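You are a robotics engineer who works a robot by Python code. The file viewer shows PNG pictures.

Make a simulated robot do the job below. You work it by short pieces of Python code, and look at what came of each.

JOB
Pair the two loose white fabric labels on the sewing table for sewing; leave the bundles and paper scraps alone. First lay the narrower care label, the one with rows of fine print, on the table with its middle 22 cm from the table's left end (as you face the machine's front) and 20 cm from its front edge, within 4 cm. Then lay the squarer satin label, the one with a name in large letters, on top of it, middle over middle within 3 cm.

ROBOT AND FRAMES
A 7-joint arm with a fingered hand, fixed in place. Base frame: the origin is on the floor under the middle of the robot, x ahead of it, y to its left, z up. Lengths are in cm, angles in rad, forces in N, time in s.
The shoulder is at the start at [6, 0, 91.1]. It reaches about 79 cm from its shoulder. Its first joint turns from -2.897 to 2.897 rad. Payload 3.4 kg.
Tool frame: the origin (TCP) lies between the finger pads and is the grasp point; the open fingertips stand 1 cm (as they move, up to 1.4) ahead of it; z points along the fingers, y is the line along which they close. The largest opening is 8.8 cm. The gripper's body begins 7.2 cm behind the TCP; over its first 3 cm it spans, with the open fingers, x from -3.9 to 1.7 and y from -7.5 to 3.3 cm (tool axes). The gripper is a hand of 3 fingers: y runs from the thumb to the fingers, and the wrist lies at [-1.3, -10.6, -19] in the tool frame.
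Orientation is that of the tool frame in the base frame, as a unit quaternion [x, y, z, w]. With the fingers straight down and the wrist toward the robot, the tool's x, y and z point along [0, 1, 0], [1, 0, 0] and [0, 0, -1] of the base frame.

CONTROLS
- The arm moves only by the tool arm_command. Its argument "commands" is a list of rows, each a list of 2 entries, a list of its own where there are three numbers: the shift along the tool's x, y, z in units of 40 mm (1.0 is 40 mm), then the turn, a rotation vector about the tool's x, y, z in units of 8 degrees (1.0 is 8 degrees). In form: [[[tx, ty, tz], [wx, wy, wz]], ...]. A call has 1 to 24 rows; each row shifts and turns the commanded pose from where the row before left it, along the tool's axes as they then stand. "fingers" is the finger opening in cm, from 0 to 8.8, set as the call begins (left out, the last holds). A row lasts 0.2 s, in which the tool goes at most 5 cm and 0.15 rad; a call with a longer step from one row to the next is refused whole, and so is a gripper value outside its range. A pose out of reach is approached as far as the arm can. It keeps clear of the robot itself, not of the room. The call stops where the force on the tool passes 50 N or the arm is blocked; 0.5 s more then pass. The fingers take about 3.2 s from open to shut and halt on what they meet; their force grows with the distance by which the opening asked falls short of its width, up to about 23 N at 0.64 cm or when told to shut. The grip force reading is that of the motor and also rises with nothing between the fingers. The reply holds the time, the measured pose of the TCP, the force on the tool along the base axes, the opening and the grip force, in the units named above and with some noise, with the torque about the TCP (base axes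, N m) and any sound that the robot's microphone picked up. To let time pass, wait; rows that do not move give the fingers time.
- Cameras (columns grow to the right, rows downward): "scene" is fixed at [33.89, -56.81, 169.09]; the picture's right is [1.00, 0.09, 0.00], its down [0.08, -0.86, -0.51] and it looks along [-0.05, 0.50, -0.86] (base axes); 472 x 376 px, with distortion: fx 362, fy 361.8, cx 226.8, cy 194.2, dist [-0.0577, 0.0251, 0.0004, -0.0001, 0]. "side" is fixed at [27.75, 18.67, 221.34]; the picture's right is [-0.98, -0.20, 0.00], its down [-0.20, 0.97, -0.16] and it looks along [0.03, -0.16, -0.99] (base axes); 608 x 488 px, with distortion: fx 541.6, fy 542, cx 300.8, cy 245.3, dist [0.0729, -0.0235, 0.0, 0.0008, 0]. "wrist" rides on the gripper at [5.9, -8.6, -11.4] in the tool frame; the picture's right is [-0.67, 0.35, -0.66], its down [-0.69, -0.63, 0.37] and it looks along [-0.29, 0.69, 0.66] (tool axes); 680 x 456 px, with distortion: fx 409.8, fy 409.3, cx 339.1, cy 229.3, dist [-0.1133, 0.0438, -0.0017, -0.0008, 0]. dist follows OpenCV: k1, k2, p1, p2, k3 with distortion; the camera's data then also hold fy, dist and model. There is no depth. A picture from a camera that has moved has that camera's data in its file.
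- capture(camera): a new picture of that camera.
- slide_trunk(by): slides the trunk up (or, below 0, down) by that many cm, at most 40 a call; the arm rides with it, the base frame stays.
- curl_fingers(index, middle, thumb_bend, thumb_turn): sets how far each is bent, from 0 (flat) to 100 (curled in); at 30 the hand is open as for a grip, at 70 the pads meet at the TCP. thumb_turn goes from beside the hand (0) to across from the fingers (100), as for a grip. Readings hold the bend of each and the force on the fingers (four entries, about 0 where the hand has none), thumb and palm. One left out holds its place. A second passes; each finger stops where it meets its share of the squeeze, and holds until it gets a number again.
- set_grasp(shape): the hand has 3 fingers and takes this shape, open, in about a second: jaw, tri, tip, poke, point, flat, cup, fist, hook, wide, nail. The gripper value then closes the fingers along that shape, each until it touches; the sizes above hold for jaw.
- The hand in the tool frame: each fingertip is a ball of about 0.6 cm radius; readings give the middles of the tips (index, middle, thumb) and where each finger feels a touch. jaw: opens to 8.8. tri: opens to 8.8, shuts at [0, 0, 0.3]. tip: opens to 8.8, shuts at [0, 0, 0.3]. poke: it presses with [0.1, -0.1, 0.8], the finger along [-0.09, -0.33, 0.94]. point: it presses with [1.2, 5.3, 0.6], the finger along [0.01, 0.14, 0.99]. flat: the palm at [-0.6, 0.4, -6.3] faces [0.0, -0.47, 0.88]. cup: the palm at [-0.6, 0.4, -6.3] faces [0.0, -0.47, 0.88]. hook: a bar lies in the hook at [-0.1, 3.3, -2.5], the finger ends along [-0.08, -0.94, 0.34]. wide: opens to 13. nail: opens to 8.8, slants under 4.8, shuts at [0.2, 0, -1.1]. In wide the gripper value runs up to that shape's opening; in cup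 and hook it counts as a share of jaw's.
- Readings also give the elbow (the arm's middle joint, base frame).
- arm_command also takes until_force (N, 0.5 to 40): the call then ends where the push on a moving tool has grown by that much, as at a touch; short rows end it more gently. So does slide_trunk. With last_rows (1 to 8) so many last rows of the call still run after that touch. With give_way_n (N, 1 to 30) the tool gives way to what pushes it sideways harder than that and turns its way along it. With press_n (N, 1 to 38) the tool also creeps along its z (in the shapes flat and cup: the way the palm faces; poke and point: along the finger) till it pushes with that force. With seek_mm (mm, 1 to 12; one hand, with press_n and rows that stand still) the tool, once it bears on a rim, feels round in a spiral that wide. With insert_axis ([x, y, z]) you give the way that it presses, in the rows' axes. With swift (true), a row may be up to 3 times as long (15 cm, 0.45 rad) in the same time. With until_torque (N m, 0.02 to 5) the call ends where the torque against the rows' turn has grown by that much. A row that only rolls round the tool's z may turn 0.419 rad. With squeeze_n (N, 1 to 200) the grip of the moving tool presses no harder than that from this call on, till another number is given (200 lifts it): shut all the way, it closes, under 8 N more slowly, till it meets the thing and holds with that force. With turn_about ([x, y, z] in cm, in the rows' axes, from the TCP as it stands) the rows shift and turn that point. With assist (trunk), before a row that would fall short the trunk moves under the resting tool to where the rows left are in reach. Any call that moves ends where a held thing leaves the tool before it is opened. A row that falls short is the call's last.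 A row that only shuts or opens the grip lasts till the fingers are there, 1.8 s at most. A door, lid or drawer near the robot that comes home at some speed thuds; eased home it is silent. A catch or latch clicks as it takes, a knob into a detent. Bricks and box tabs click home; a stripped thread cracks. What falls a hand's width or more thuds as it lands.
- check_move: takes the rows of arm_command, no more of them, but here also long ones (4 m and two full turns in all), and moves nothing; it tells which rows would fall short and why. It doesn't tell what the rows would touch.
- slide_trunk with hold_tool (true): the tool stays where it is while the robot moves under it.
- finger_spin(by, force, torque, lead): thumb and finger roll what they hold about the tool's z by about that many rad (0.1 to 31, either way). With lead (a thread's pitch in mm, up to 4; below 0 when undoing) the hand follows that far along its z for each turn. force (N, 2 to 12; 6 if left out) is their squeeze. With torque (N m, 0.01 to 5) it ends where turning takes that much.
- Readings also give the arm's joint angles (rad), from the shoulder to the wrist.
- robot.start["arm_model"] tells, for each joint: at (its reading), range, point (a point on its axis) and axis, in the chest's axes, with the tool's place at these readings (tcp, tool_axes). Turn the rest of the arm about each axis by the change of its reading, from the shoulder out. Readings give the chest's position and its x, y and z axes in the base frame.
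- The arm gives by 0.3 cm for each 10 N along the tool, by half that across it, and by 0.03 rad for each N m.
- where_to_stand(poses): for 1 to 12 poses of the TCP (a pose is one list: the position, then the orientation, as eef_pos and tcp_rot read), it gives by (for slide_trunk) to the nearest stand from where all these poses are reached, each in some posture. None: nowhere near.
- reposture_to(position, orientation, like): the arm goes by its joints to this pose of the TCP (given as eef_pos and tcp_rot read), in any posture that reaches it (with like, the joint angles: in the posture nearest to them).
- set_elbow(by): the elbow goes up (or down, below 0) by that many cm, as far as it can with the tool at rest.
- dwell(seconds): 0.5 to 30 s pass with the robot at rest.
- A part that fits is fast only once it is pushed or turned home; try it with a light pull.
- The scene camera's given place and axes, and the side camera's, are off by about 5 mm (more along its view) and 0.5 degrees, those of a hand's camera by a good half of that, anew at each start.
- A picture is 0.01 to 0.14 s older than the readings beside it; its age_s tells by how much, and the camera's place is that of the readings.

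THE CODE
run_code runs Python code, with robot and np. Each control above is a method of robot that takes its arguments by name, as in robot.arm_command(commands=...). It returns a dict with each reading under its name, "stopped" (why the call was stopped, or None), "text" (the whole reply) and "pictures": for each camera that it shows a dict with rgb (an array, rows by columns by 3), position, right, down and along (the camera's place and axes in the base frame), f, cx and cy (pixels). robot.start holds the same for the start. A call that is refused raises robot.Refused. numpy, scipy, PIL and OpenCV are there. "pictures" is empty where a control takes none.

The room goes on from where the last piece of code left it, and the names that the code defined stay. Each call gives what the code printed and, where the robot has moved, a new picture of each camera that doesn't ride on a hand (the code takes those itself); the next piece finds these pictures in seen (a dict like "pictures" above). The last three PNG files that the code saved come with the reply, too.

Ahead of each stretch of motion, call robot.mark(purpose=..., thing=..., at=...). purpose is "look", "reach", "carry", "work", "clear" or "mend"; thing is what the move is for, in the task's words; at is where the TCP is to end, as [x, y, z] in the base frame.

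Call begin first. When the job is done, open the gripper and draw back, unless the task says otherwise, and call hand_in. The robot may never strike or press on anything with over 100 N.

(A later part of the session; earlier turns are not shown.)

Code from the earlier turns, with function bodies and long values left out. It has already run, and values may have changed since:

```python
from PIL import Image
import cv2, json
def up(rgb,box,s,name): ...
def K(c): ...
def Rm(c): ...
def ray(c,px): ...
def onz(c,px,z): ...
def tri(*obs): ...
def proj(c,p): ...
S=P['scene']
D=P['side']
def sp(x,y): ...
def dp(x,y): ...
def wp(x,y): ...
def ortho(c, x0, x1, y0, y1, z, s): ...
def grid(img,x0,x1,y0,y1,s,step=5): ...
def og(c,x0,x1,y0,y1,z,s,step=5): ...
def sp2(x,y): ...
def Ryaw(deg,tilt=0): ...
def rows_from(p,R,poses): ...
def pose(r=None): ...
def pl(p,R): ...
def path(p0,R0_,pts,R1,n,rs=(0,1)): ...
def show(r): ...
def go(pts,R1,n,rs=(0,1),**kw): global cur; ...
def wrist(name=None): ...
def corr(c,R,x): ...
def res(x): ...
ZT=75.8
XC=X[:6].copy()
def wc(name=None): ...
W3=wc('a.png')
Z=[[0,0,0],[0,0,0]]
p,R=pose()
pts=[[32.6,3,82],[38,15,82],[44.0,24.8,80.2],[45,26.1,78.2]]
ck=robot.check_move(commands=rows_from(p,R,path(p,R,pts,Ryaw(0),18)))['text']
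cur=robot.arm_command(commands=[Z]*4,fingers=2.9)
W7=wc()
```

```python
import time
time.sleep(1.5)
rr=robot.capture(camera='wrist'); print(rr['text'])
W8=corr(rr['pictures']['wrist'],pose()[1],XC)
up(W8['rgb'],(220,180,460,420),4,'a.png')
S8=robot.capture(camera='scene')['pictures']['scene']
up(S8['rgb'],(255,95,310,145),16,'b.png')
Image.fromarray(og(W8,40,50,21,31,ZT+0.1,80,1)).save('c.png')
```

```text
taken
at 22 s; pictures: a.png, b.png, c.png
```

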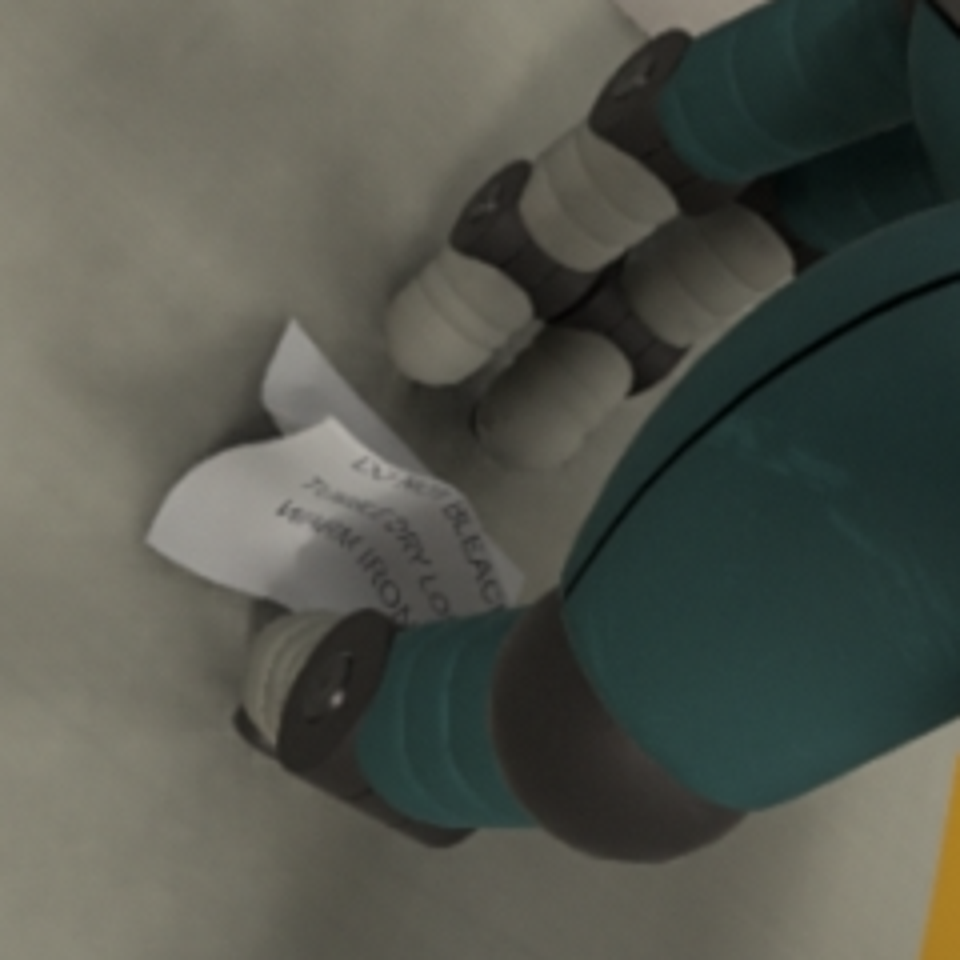

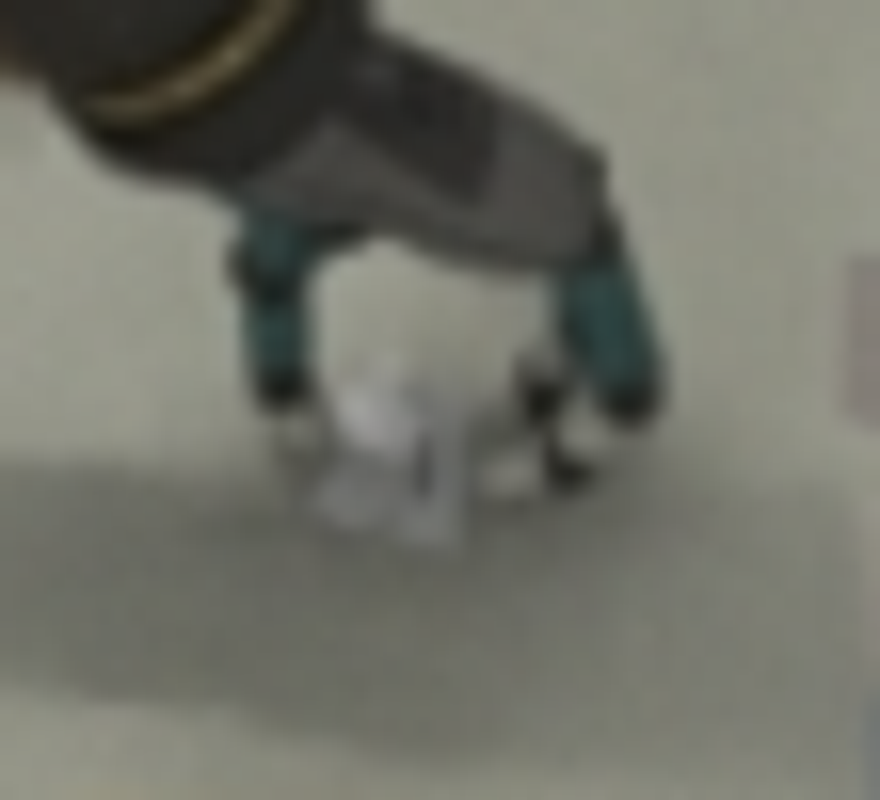

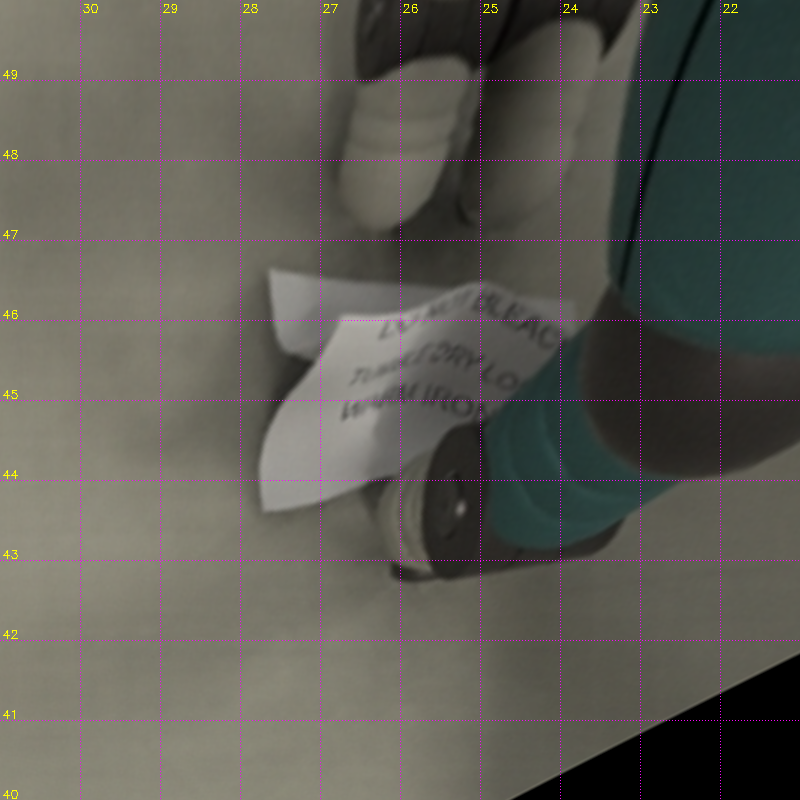

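```python
r=go([[44.85,26.03,79.3]],Ryaw(0),5)
W9=wc()
up(W9['rgb'],(180,180,420,420),4,'a.png')
S9=robot.capture(camera='scene')['pictures']['scene']
up(S9['rgb'],(255,95,310,145),16,'b.png')
Image.fromarray(og(W9,40,50,21,31,ZT+0.1,80,1)).save('c.png')
```

```text
{'stopped': None, 'time_s': 24.0, 'eef_pos': [44.99, 26.04, 79.42], 'tcp_rot': [0.709, 0.706, 0.004, 0.001], 'force': [-0.5, 0.5, -0.5], 'gripper_width': 3.01, 'grip_force': 0.1, 'finger forces': [0.1, 0.0, 0.0, 0.0, 0.0, 0.0], 'fingertips': [[0.48, 2.13, 0.3], [-0.92, 2.03, 0.21], [-0.02, -2.12, 0.25]], 'joint angles': [1.412, -1.162, 1.169, 1.637, 1.159, 1.262, -0.065]}
at 24 s; pictures: scene, side, a.png, b.png, c.png
```

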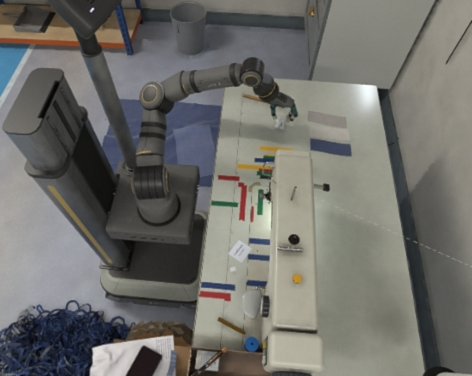

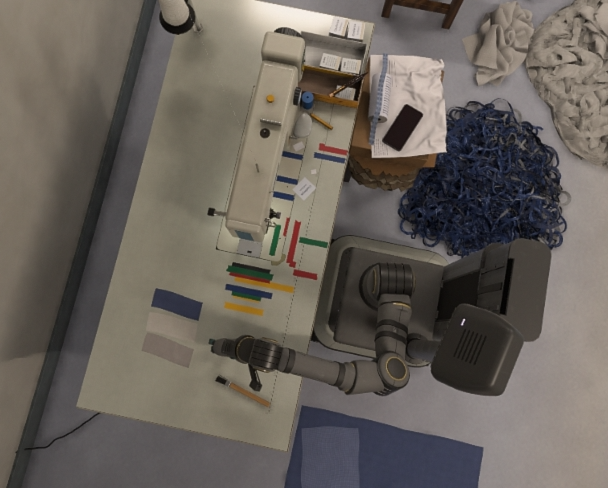

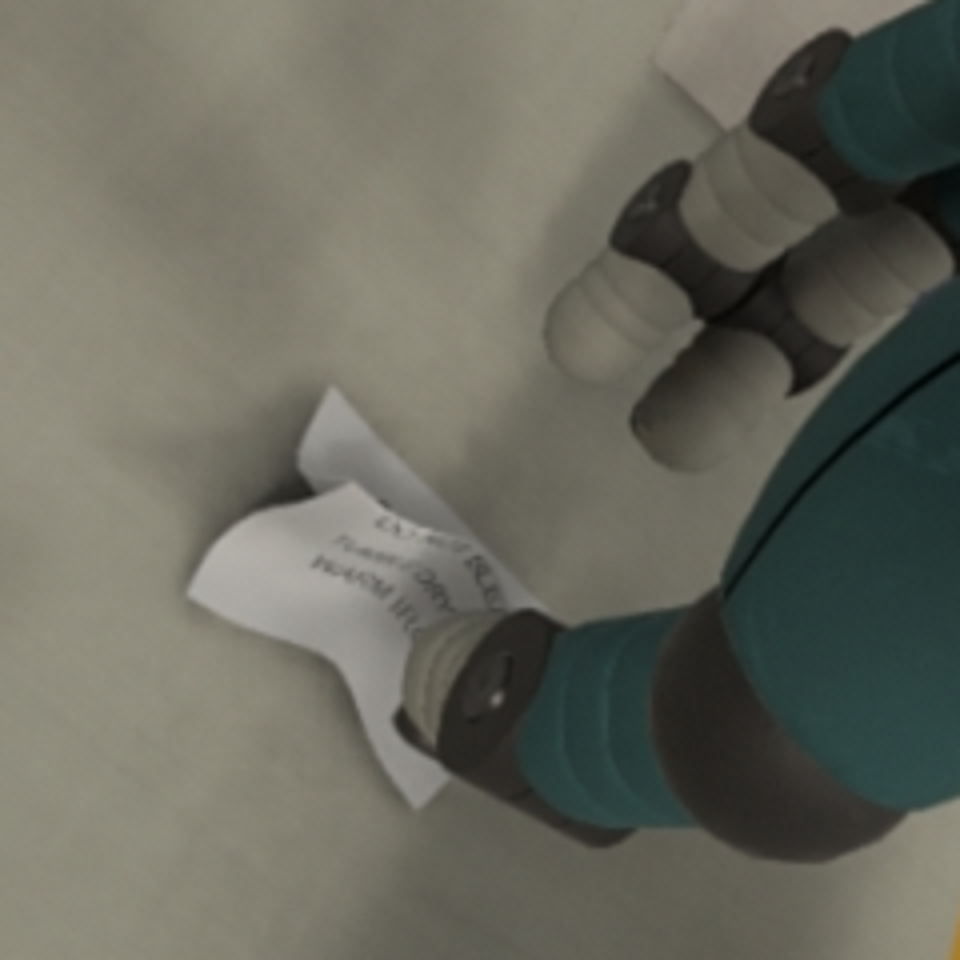

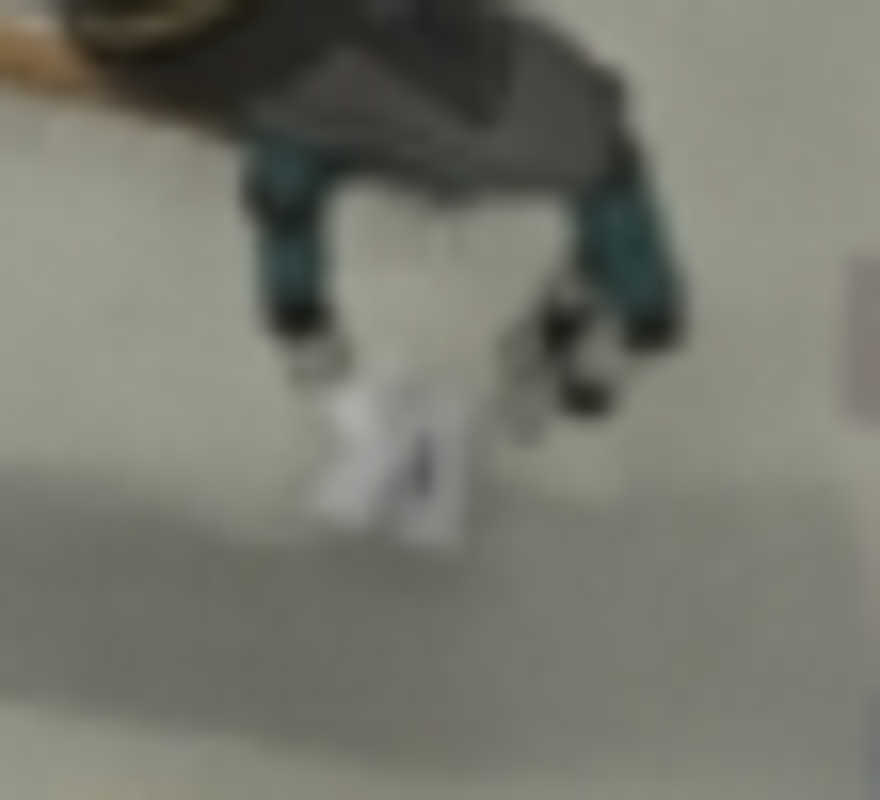

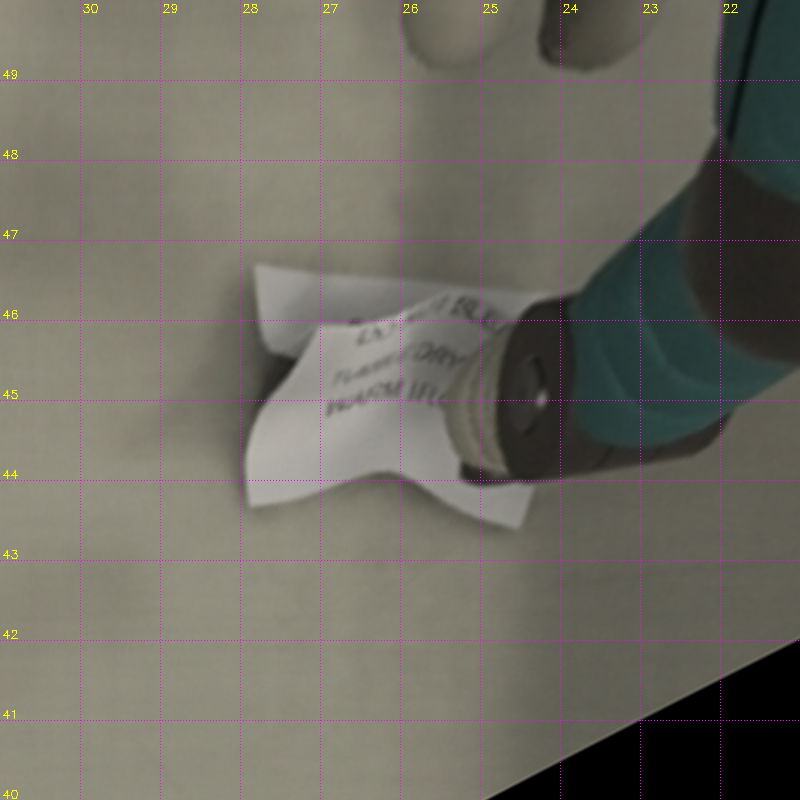

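```python
robot.mark(purpose='work',thing='care label',at=[44.9,26.1,77.05])
r=go([[44.9,26.1,77.5]],Ryaw(-2),6,fingers=0.9)
Wa=wc(); up(Wa['rgb'],(220,180,460,420),4,'a.png')
cur=robot.arm_command(commands=[Z]*2,press_n=4); show(cur)
Wb=wc(); up(Wb['rgb'],(220,180,460,420),4,'b.png')
```

```text
{'stopped': None, 'time_s': 25.5, 'eef_pos': [44.78, 25.97, 77.48], 'tcp_rot': [0.717, 0.697, 0.001, -0.001], 'force': [-0.1, -0.1, 0.2], 'gripper_width': 0.69, 'grip_force': 0.1, 'finger forces': [0.1, 0.0, 0.0, 0.0, 0.0, 0.1], 'fingertips': [[0.54, 1.16, 0.42], [-0.9, 1.01, 0.3], [-0.04, -1.17, 0.3]], 'joint angles': [1.391, -1.194, 1.194, 1.684, 1.166, 1.23, -0.044]}
{'stopped': None, 'time_s': 26.3, 'eef_pos': [44.84, 26.05, 77.14], 'tcp_rot': [0.717, 0.697, 0.001, -0.001], 'force': [-1.0, -0.9, 0.2], 'gripper_width': 0.77, 'grip_force': 0.0, 'finger forces': [0.0, 0.0, 0.0, 0.1, 0.1, 0.1], 'fingertips': [[0.54, 1.16, 0.42], [-0.9, 1.01, 0.3], [0.02, -1.08, 0.3]], 'joint angles': [1.388, -1.197, 1.197, 1.691, 1.169, 1.223, -0.045]}
at 26 s; pictures: scene, side, a.png, b.png
```

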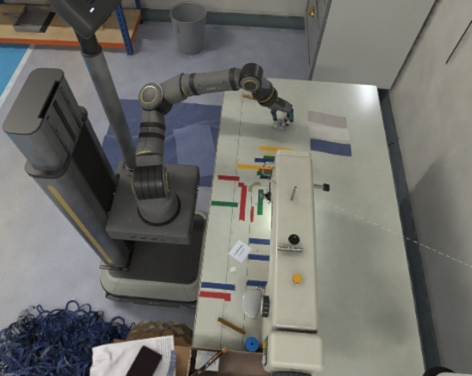

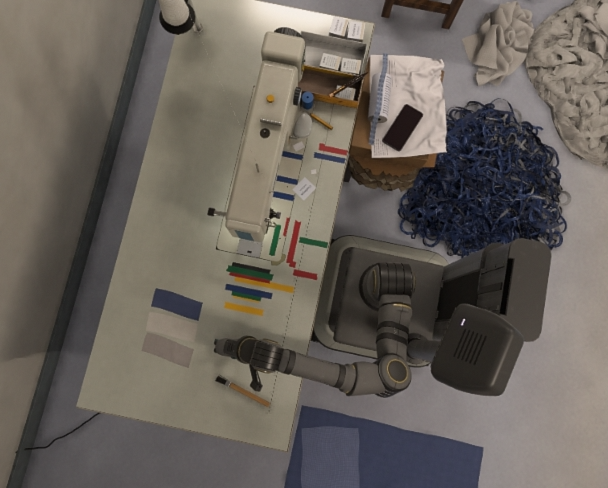

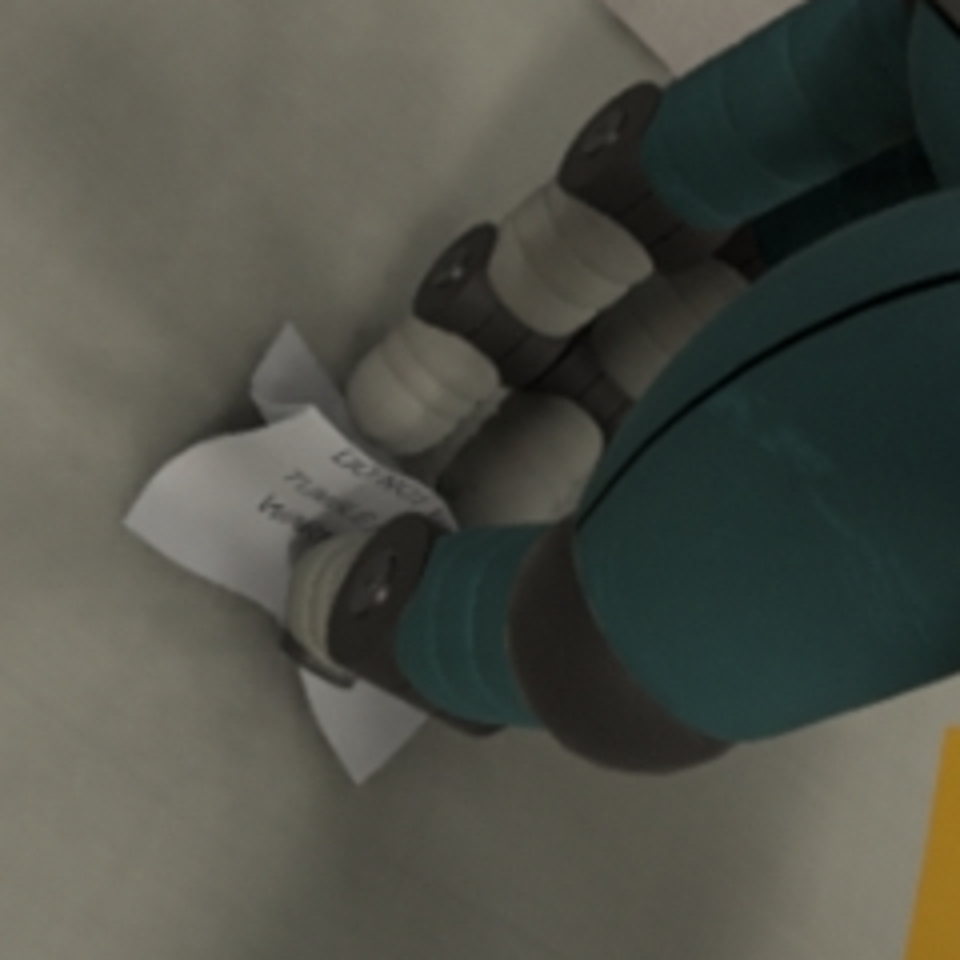

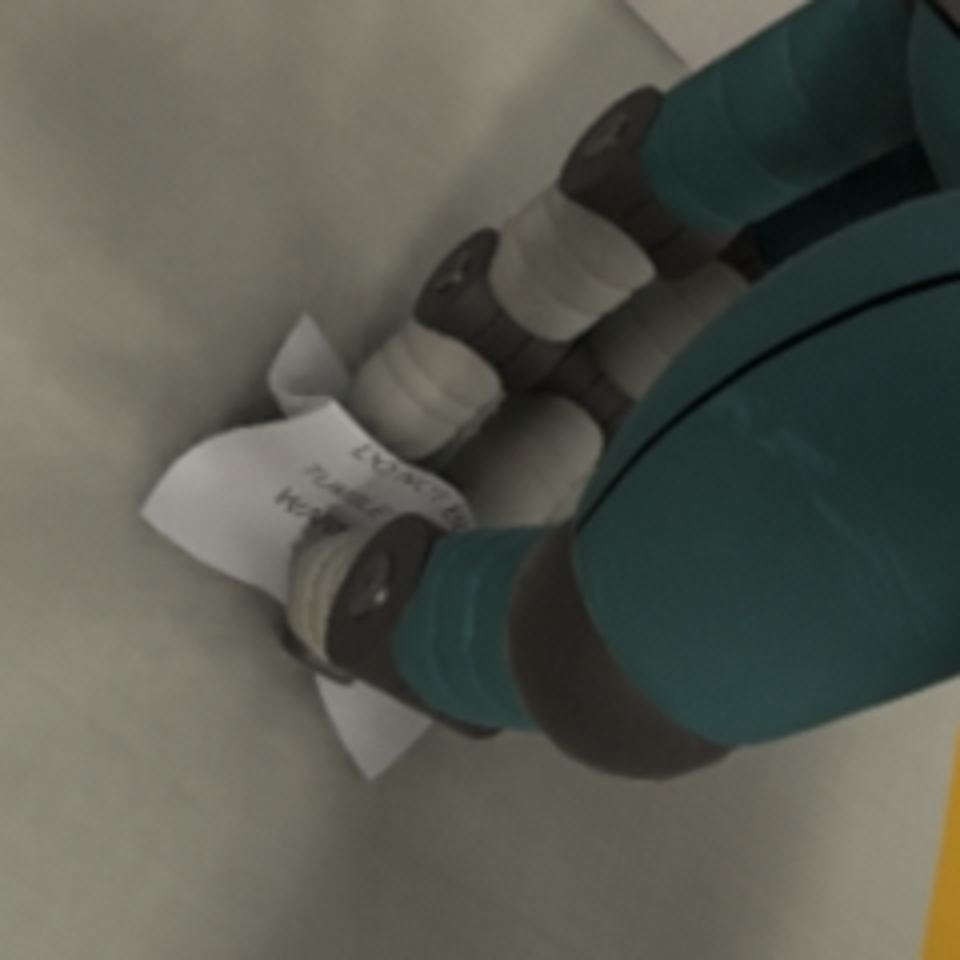

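```python
p,R=pose()
def overlay(c,pts,box,s,name,gain=1.6):
    x0,y0,x1,y1=box
    im=cv2.resize(c['rgb'][y0:y1,x0:x1],None,fx=s,fy=s,interpolation=cv2.INTER_CUBIC)
    im=np.clip(im*gain,0,255).astype('u1')
    for q,col in pts:
        u=proj(c,q)[0]; cv2.circle(im,(int((u[0]-x0+.5)*s),int((u[1]-y0+.5)*s)),4,col,-1)
    if name: Image.fromarray(im).save(name)
    return im
ims=[wc() for _ in range(4)]
Wm=dict(ims[0]); Wm['rgb']=np.mean([i['rgb'] for i in ims],0).astype('u1')
pts=[]
for t in cur['fingertips']:
    pts+=[(p+R.apply(t),(255,0,0)),(p+R.apply([t[0],t[1],1.15]),(0,255,0))]
overlay(Wm,pts,(245,245,375,385),8,'a.png')
def cp(x,y,x0=220,y0=180,s=4): return (x0+(x+.5)/s-.5,y0+(y+.5)/s-.5)
print('far corner',tri((W8,cp(293,318)),(W9,cp(332,384,180))))
print('near corner',tri((W8,cp(146,541)),(W9,cp(187,595,180))))
print('ridge',tri((W8,cp(330,417)),(W9,cp(353,481,180))))
for z in(75.9,76.1): print(z,[onz(W3,cp(*q),z) for q in [(298,218),(48,614),(374,866)]])
```

```text
far corner (array([46.43, 27.83, 76.24]), [0.1, 0.1])
near corner (array([43.33, 27.98, 76.51]), [0.08, 0.08])
ridge (array([44.81, 27.53, 77.62]), [0.09, 0.09])
75.9 [array([33.46, -4.87, 75.9 ]), array([28.35, -5.23, 75.9 ]), array([28.64, -9.15, 75.9 ])]
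76.1 [array([33.28, -4.82, 76.1 ]), array([28.25, -5.17, 76.1 ]), array([28.54, -9.03, 76.1 ])]
at 26 s; pictures: a.png
```

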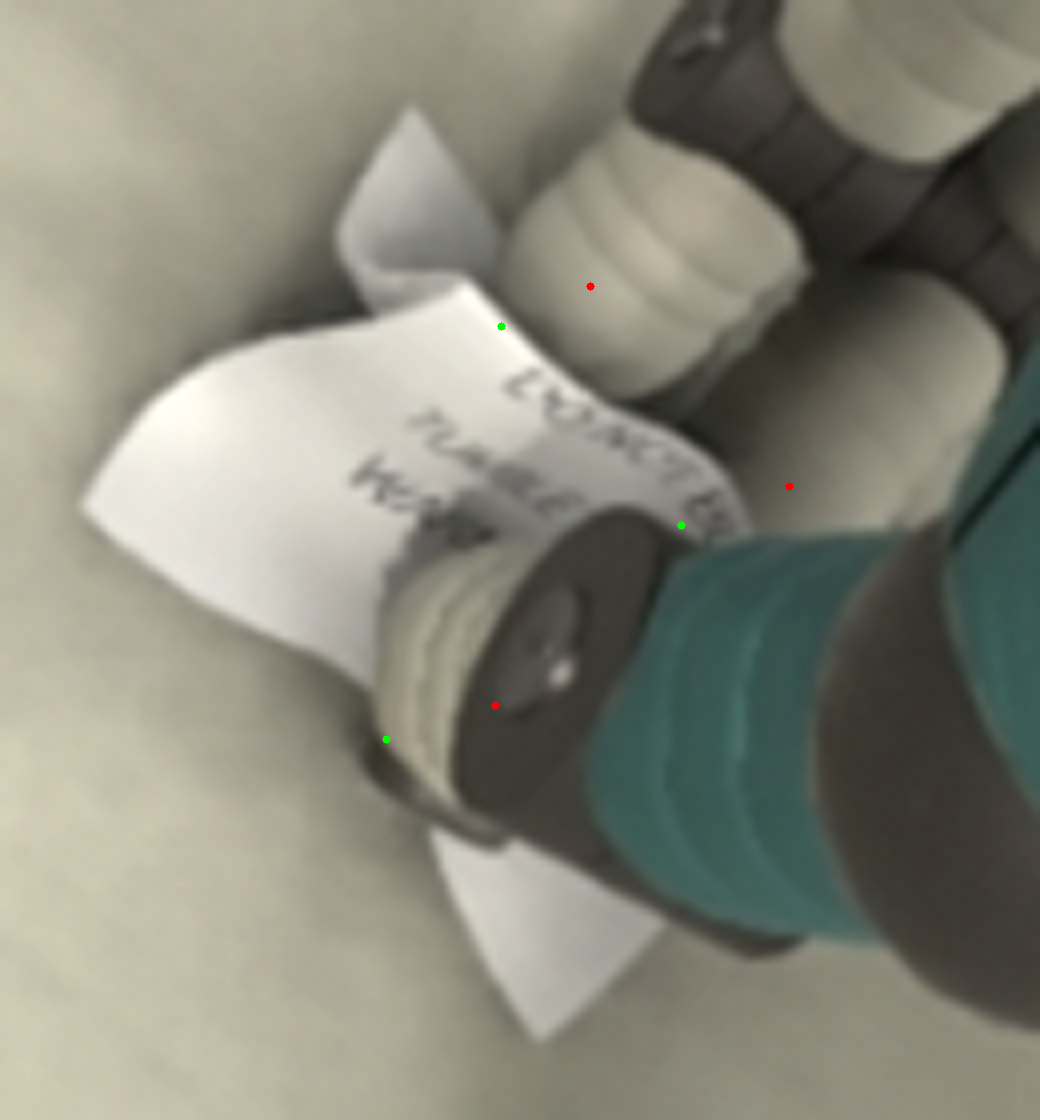

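```python
cur=robot.arm_command(commands=[Z]*2,press_n=5); show(cur)
cur=robot.arm_command(commands=[Z]*5,press_n=5,fingers=3.0); print(cur['text'])
Wc=wc(); up(Wc['rgb'],(220,180,460,420),4,'a.png')
```

```text
{'stopped': None, 'time_s': 27.0, 'eef_pos': [44.76, 26.11, 77.04], 'tcp_rot': [0.717, 0.697, 0.002, -0.001], 'force': [0.2, 0.1, 3.8], 'gripper_width': 0.77, 'grip_force': 0.0, 'finger forces': [0.1, 0.0, 0.0, 0.0, 0.7, 0.1], 'fingertips': [[0.55, 1.06, 0.37], [-0.9, 1.01, 0.3], [0.02, -1.08, 0.3]], 'joint angles': [1.386, -1.201, 1.203, 1.696, 1.173, 1.216, -0.045]}
time_s: 29.0
eef_pos: [44.78, 26.14, 77.03]
tcp_rot: [0.717, 0.697, 0.002, 0.001]
force: [0.7, 0.8, 6.8]
mean force: [-1.27, 0.3, 5.8]
ft_torque: [0.0, -0.14, 0.01]
gripper_width: 2.91
grip_force: 0.0
shape: jaw
bend: [57.0, 56.0, 58.0, 100.0]
finger forces: [0.0, 0.1, 0.1, 0.1, 0.0, 0.1]
fingertips: [[0.53, 2.01, 0.27], [-0.92, 2.21, 0.31], [-0.03, -1.94, 0.14]]
joint angles: [1.384, -1.201, 1.203, 1.696, 1.171, 1.215, -0.045]
elbow: [4.79, 23.95, 85.71]
joints allow a turn about the tool's z of: [1.396, -2.443]
trunk travel left (down, up): [-22.4, 36.6]
chest position: [0.01, 0.14, 75.07]
chest axes: [[1.0, -0.0001, 0.0009], [0.0001, 1.0, -0.0011], [-0.0009, 0.0011, 1.0]]
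at 29 s; pictures: scene, side, a.png
```

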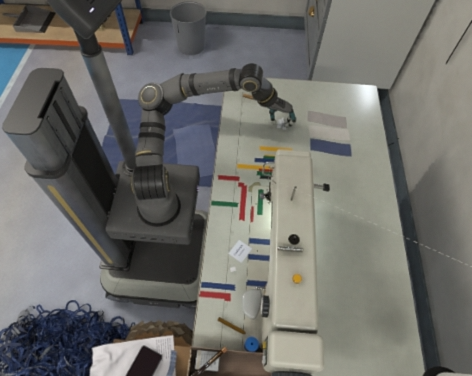

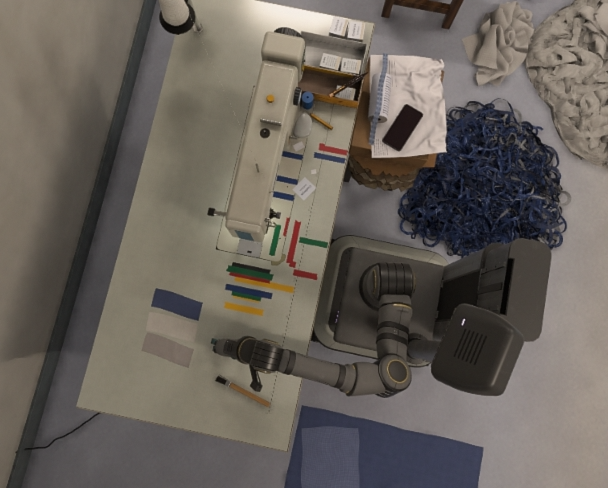

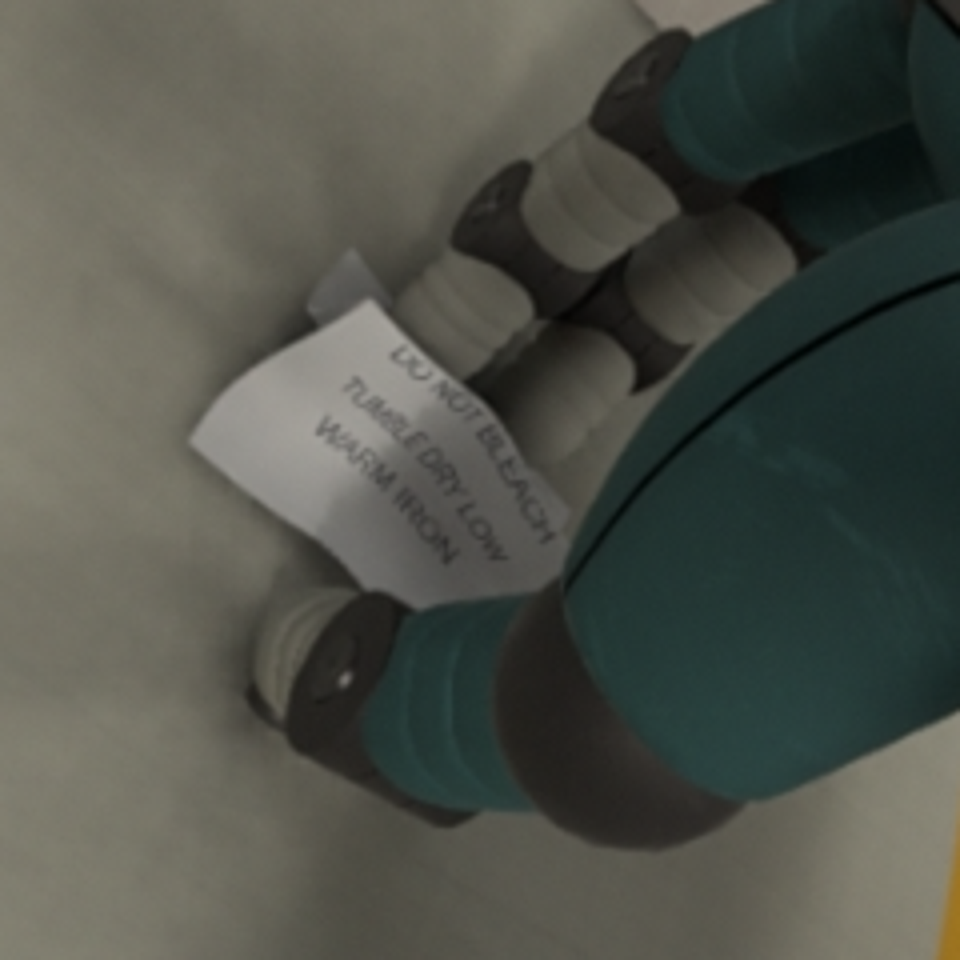

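```python
robot.mark(purpose='mend',thing='care label',at=[46.0,26.0,77.05])
r=go([[44.8,26.14,77.9],[45.6,26.05,79.0]],Ryaw(-2),5)
Wd=wc(); up(Wd['rgb'],(180,180,420,420),4,'a.png')
Image.fromarray(np.hstack([og(c,41,50,22,30,76.0,80,1) for c in (Wc,Wd)])).save('c.png')
Sd=robot.capture(camera='scene')['pictures']['scene']
up(Sd['rgb'],(255,95,310,145),16,'b.png')
```

```text
{'stopped': None, 'time_s': 30.5, 'eef_pos': [45.77, 25.97, 78.79], 'tcp_rot': [0.72, 0.694, -0.003, -0.002], 'force': [-0.6, -0.4, 0.6], 'gripper_width': 3.13, 'grip_force': 0.0, 'finger forces': [0.1, 0.0, 0.0, 0.0, 0.0, 0.1], 'fingertips': [[0.53, 2.01, 0.27], [-0.98, 2.13, 0.31], [0.04, -2.25, 0.22]], 'joint angles': [1.44, -1.164, 1.199, 1.611, 1.14, 1.255, -0.023]}
at 31 s; pictures: scene, side, a.png, c.png, b.png
```

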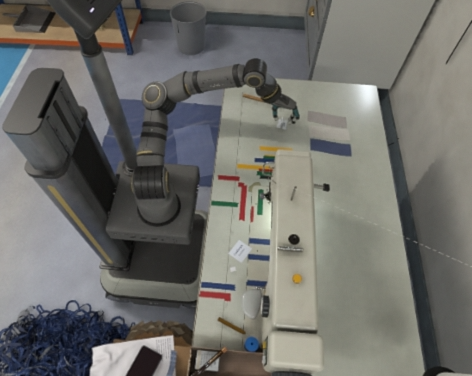

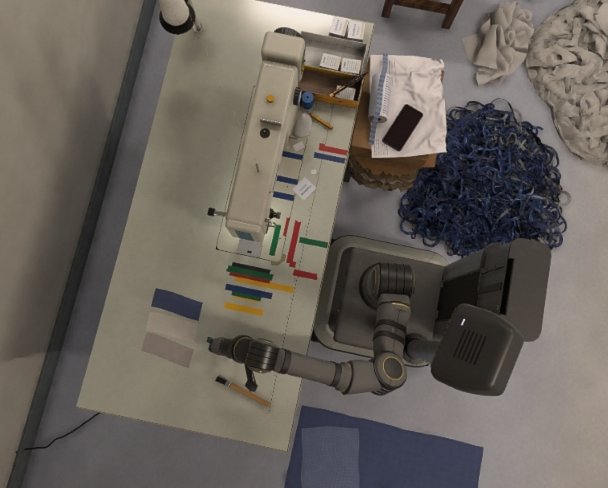

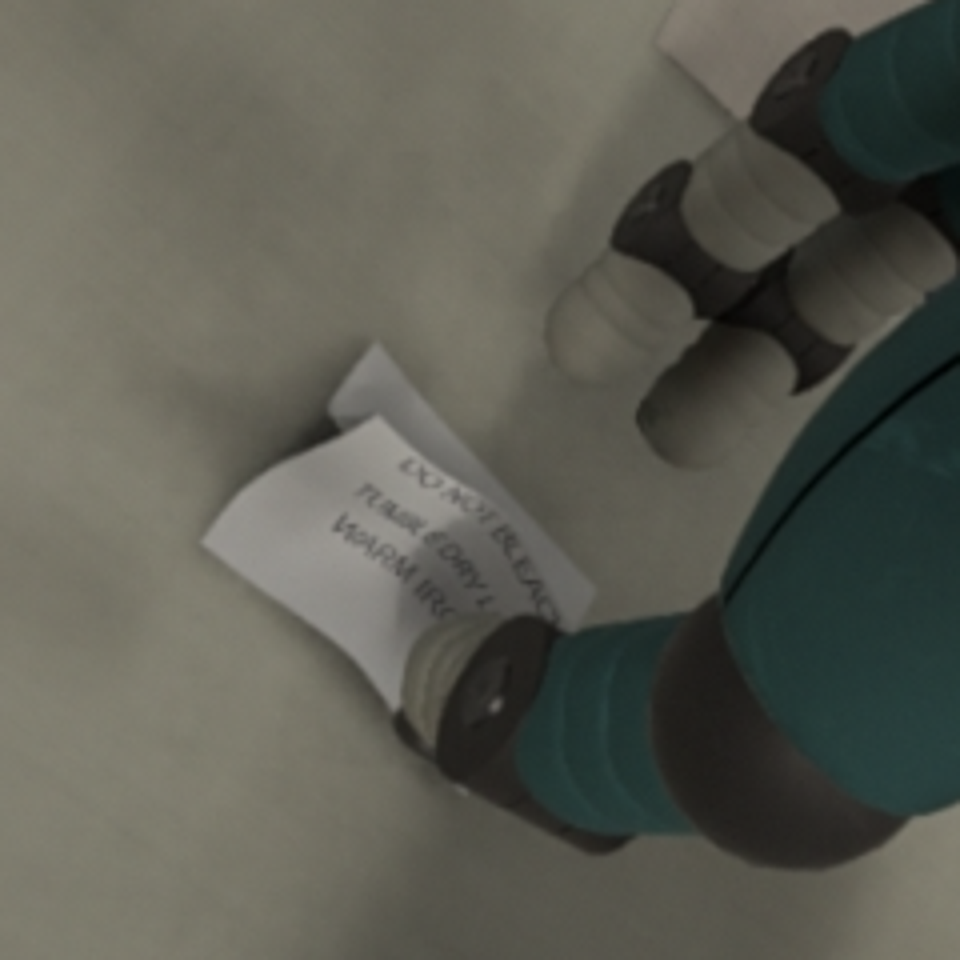

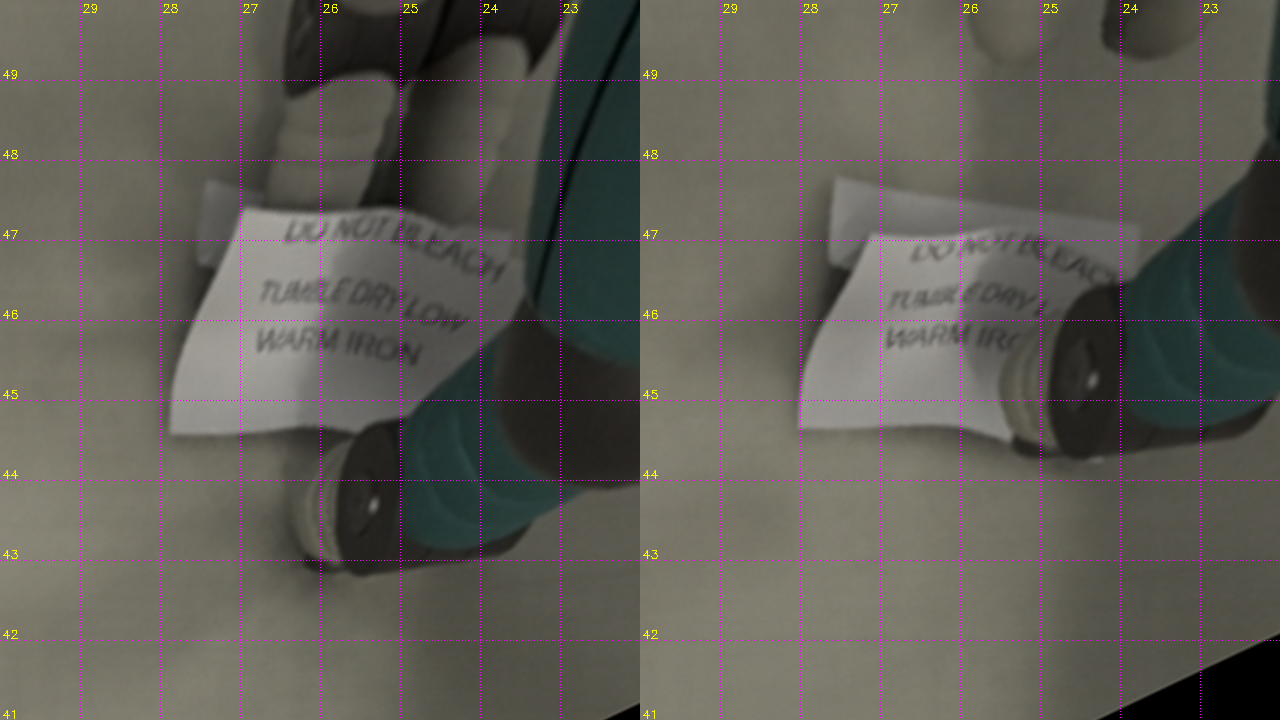

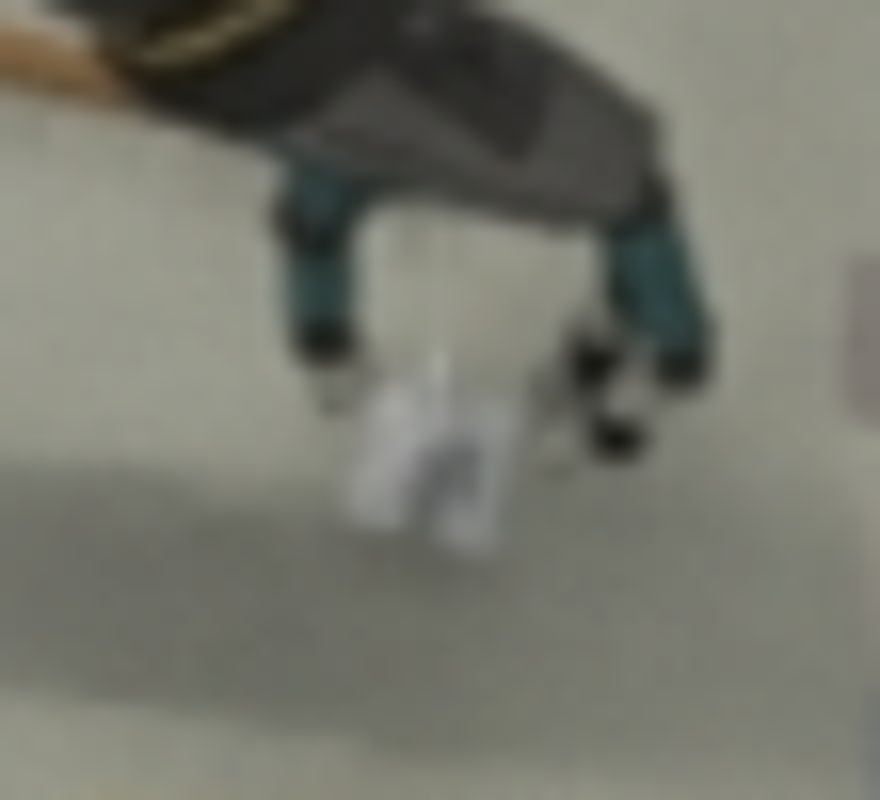

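```python
p,R=pose()
ps=path(p,R,[[46.05,26.0,78.8]],Ryaw(-6),4)
ps+=path(*ps[-1],[[46.05,26.0,77.2]],Ryaw(-6),6)
cur=robot.arm_command(commands=rows_from(p,R,ps),fingers=0.2,until_force=3); show(cur)
We=wc(); up(We['rgb'],(220,180,460,420),4,'a.png')
Image.fromarray(og(We,41,50,22,30,76.0,80,1)).save('c.png')
```

```text
{'stopped': None, 'time_s': 33.2, 'eef_pos': [45.96, 26.01, 77.16], 'tcp_rot': [0.743, 0.669, -0.002, 0.002], 'force': [0.0, -0.3, 0.1], 'gripper_width': 0.0, 'grip_force': 1.8, 'finger forces': [0.1, 0.0, 0.0, 0.0, 0.1, 0.1], 'fingertips': [[0.5, 0.39, 0.31], [-0.93, 0.46, 0.28], [-0.03, -0.61, 0.21]], 'joint angles': [1.422, -1.173, 1.243, 1.628, 1.093, 1.203, 0.07]}
at 33 s; pictures: scene, side, a.png, c.png
```

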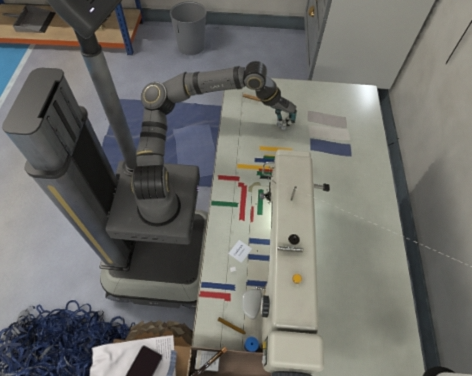

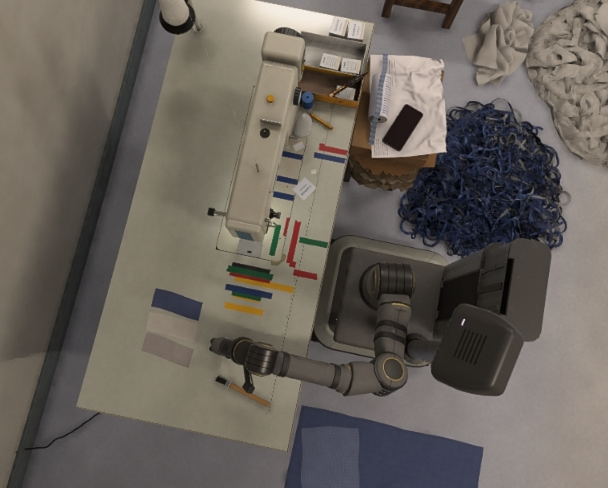

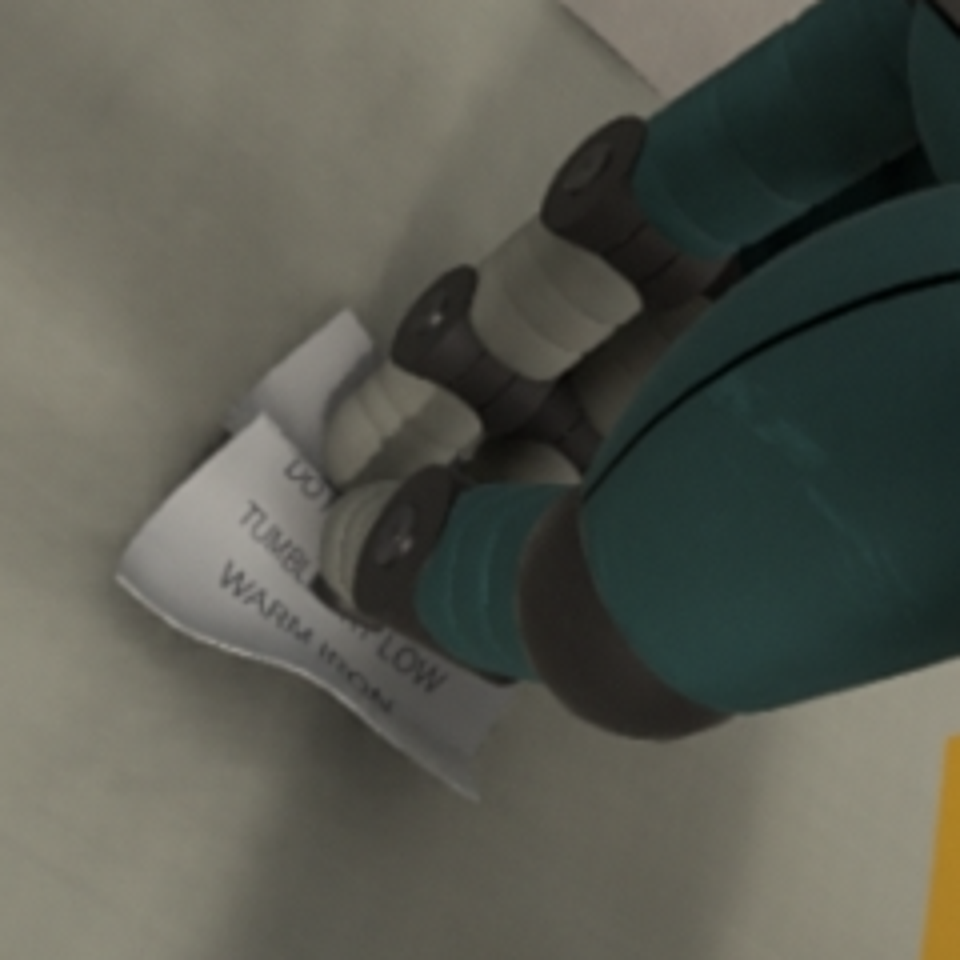

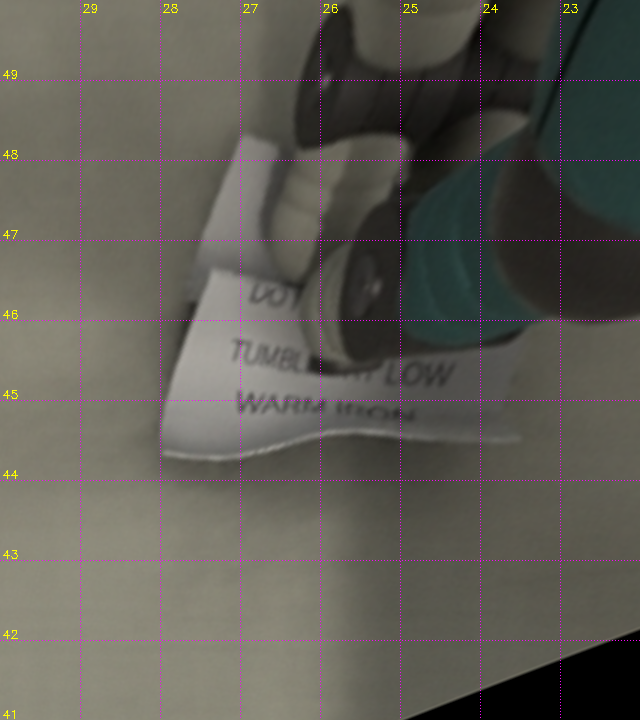

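```python
cur=robot.arm_command(commands=[Z]*2,press_n=5); show(cur)
cur=robot.arm_command(commands=[Z]*5,press_n=5,fingers=3.0); show(cur)
Wf=wc(); up(Wf['rgb'],(220,180,460,420),4,'a.png')
Image.fromarray(og(Wf,41,50,22,30,76.0,80,1)).save('c.png')
```

```text
{'stopped': None, 'time_s': 33.9, 'eef_pos': [45.94, 25.9, 77.1], 'tcp_rot': [0.743, 0.669, -0.001, 0.002], 'force': [0.0, 1.1, 3.7], 'gripper_width': 0.12, 'grip_force': 0.9, 'finger forces': [0.0, 0.0, 0.1, 0.0, 0.4, 0.1], 'fingertips': [[0.5, 0.39, 0.31], [-0.93, 0.46, 0.28], [-0.06, -0.75, 0.23]], 'joint angles': [1.419, -1.176, 1.246, 1.637, 1.094, 1.196, 0.068]}
{'stopped': None, 'time_s': 36.2, 'eef_pos': [45.84, 26.0, 76.88], 'tcp_rot': [0.743, 0.669, 0.002, 0.003], 'force': [0.9, -0.4, 4.1], 'gripper_width': 1.64, 'grip_force': 1.6, 'finger forces': [0.0, 0.0, 0.0, 0.0, 0.1, 0.1], 'fingertips': [[0.38, 1.17, 0.26], [-0.91, 1.26, 0.23], [0.04, -0.93, 0.1]], 'joint angles': [1.417, -1.176, 1.248, 1.639, 1.096, 1.192, 0.068]}
at 36 s; pictures: scene, side, a.png, c.png
```

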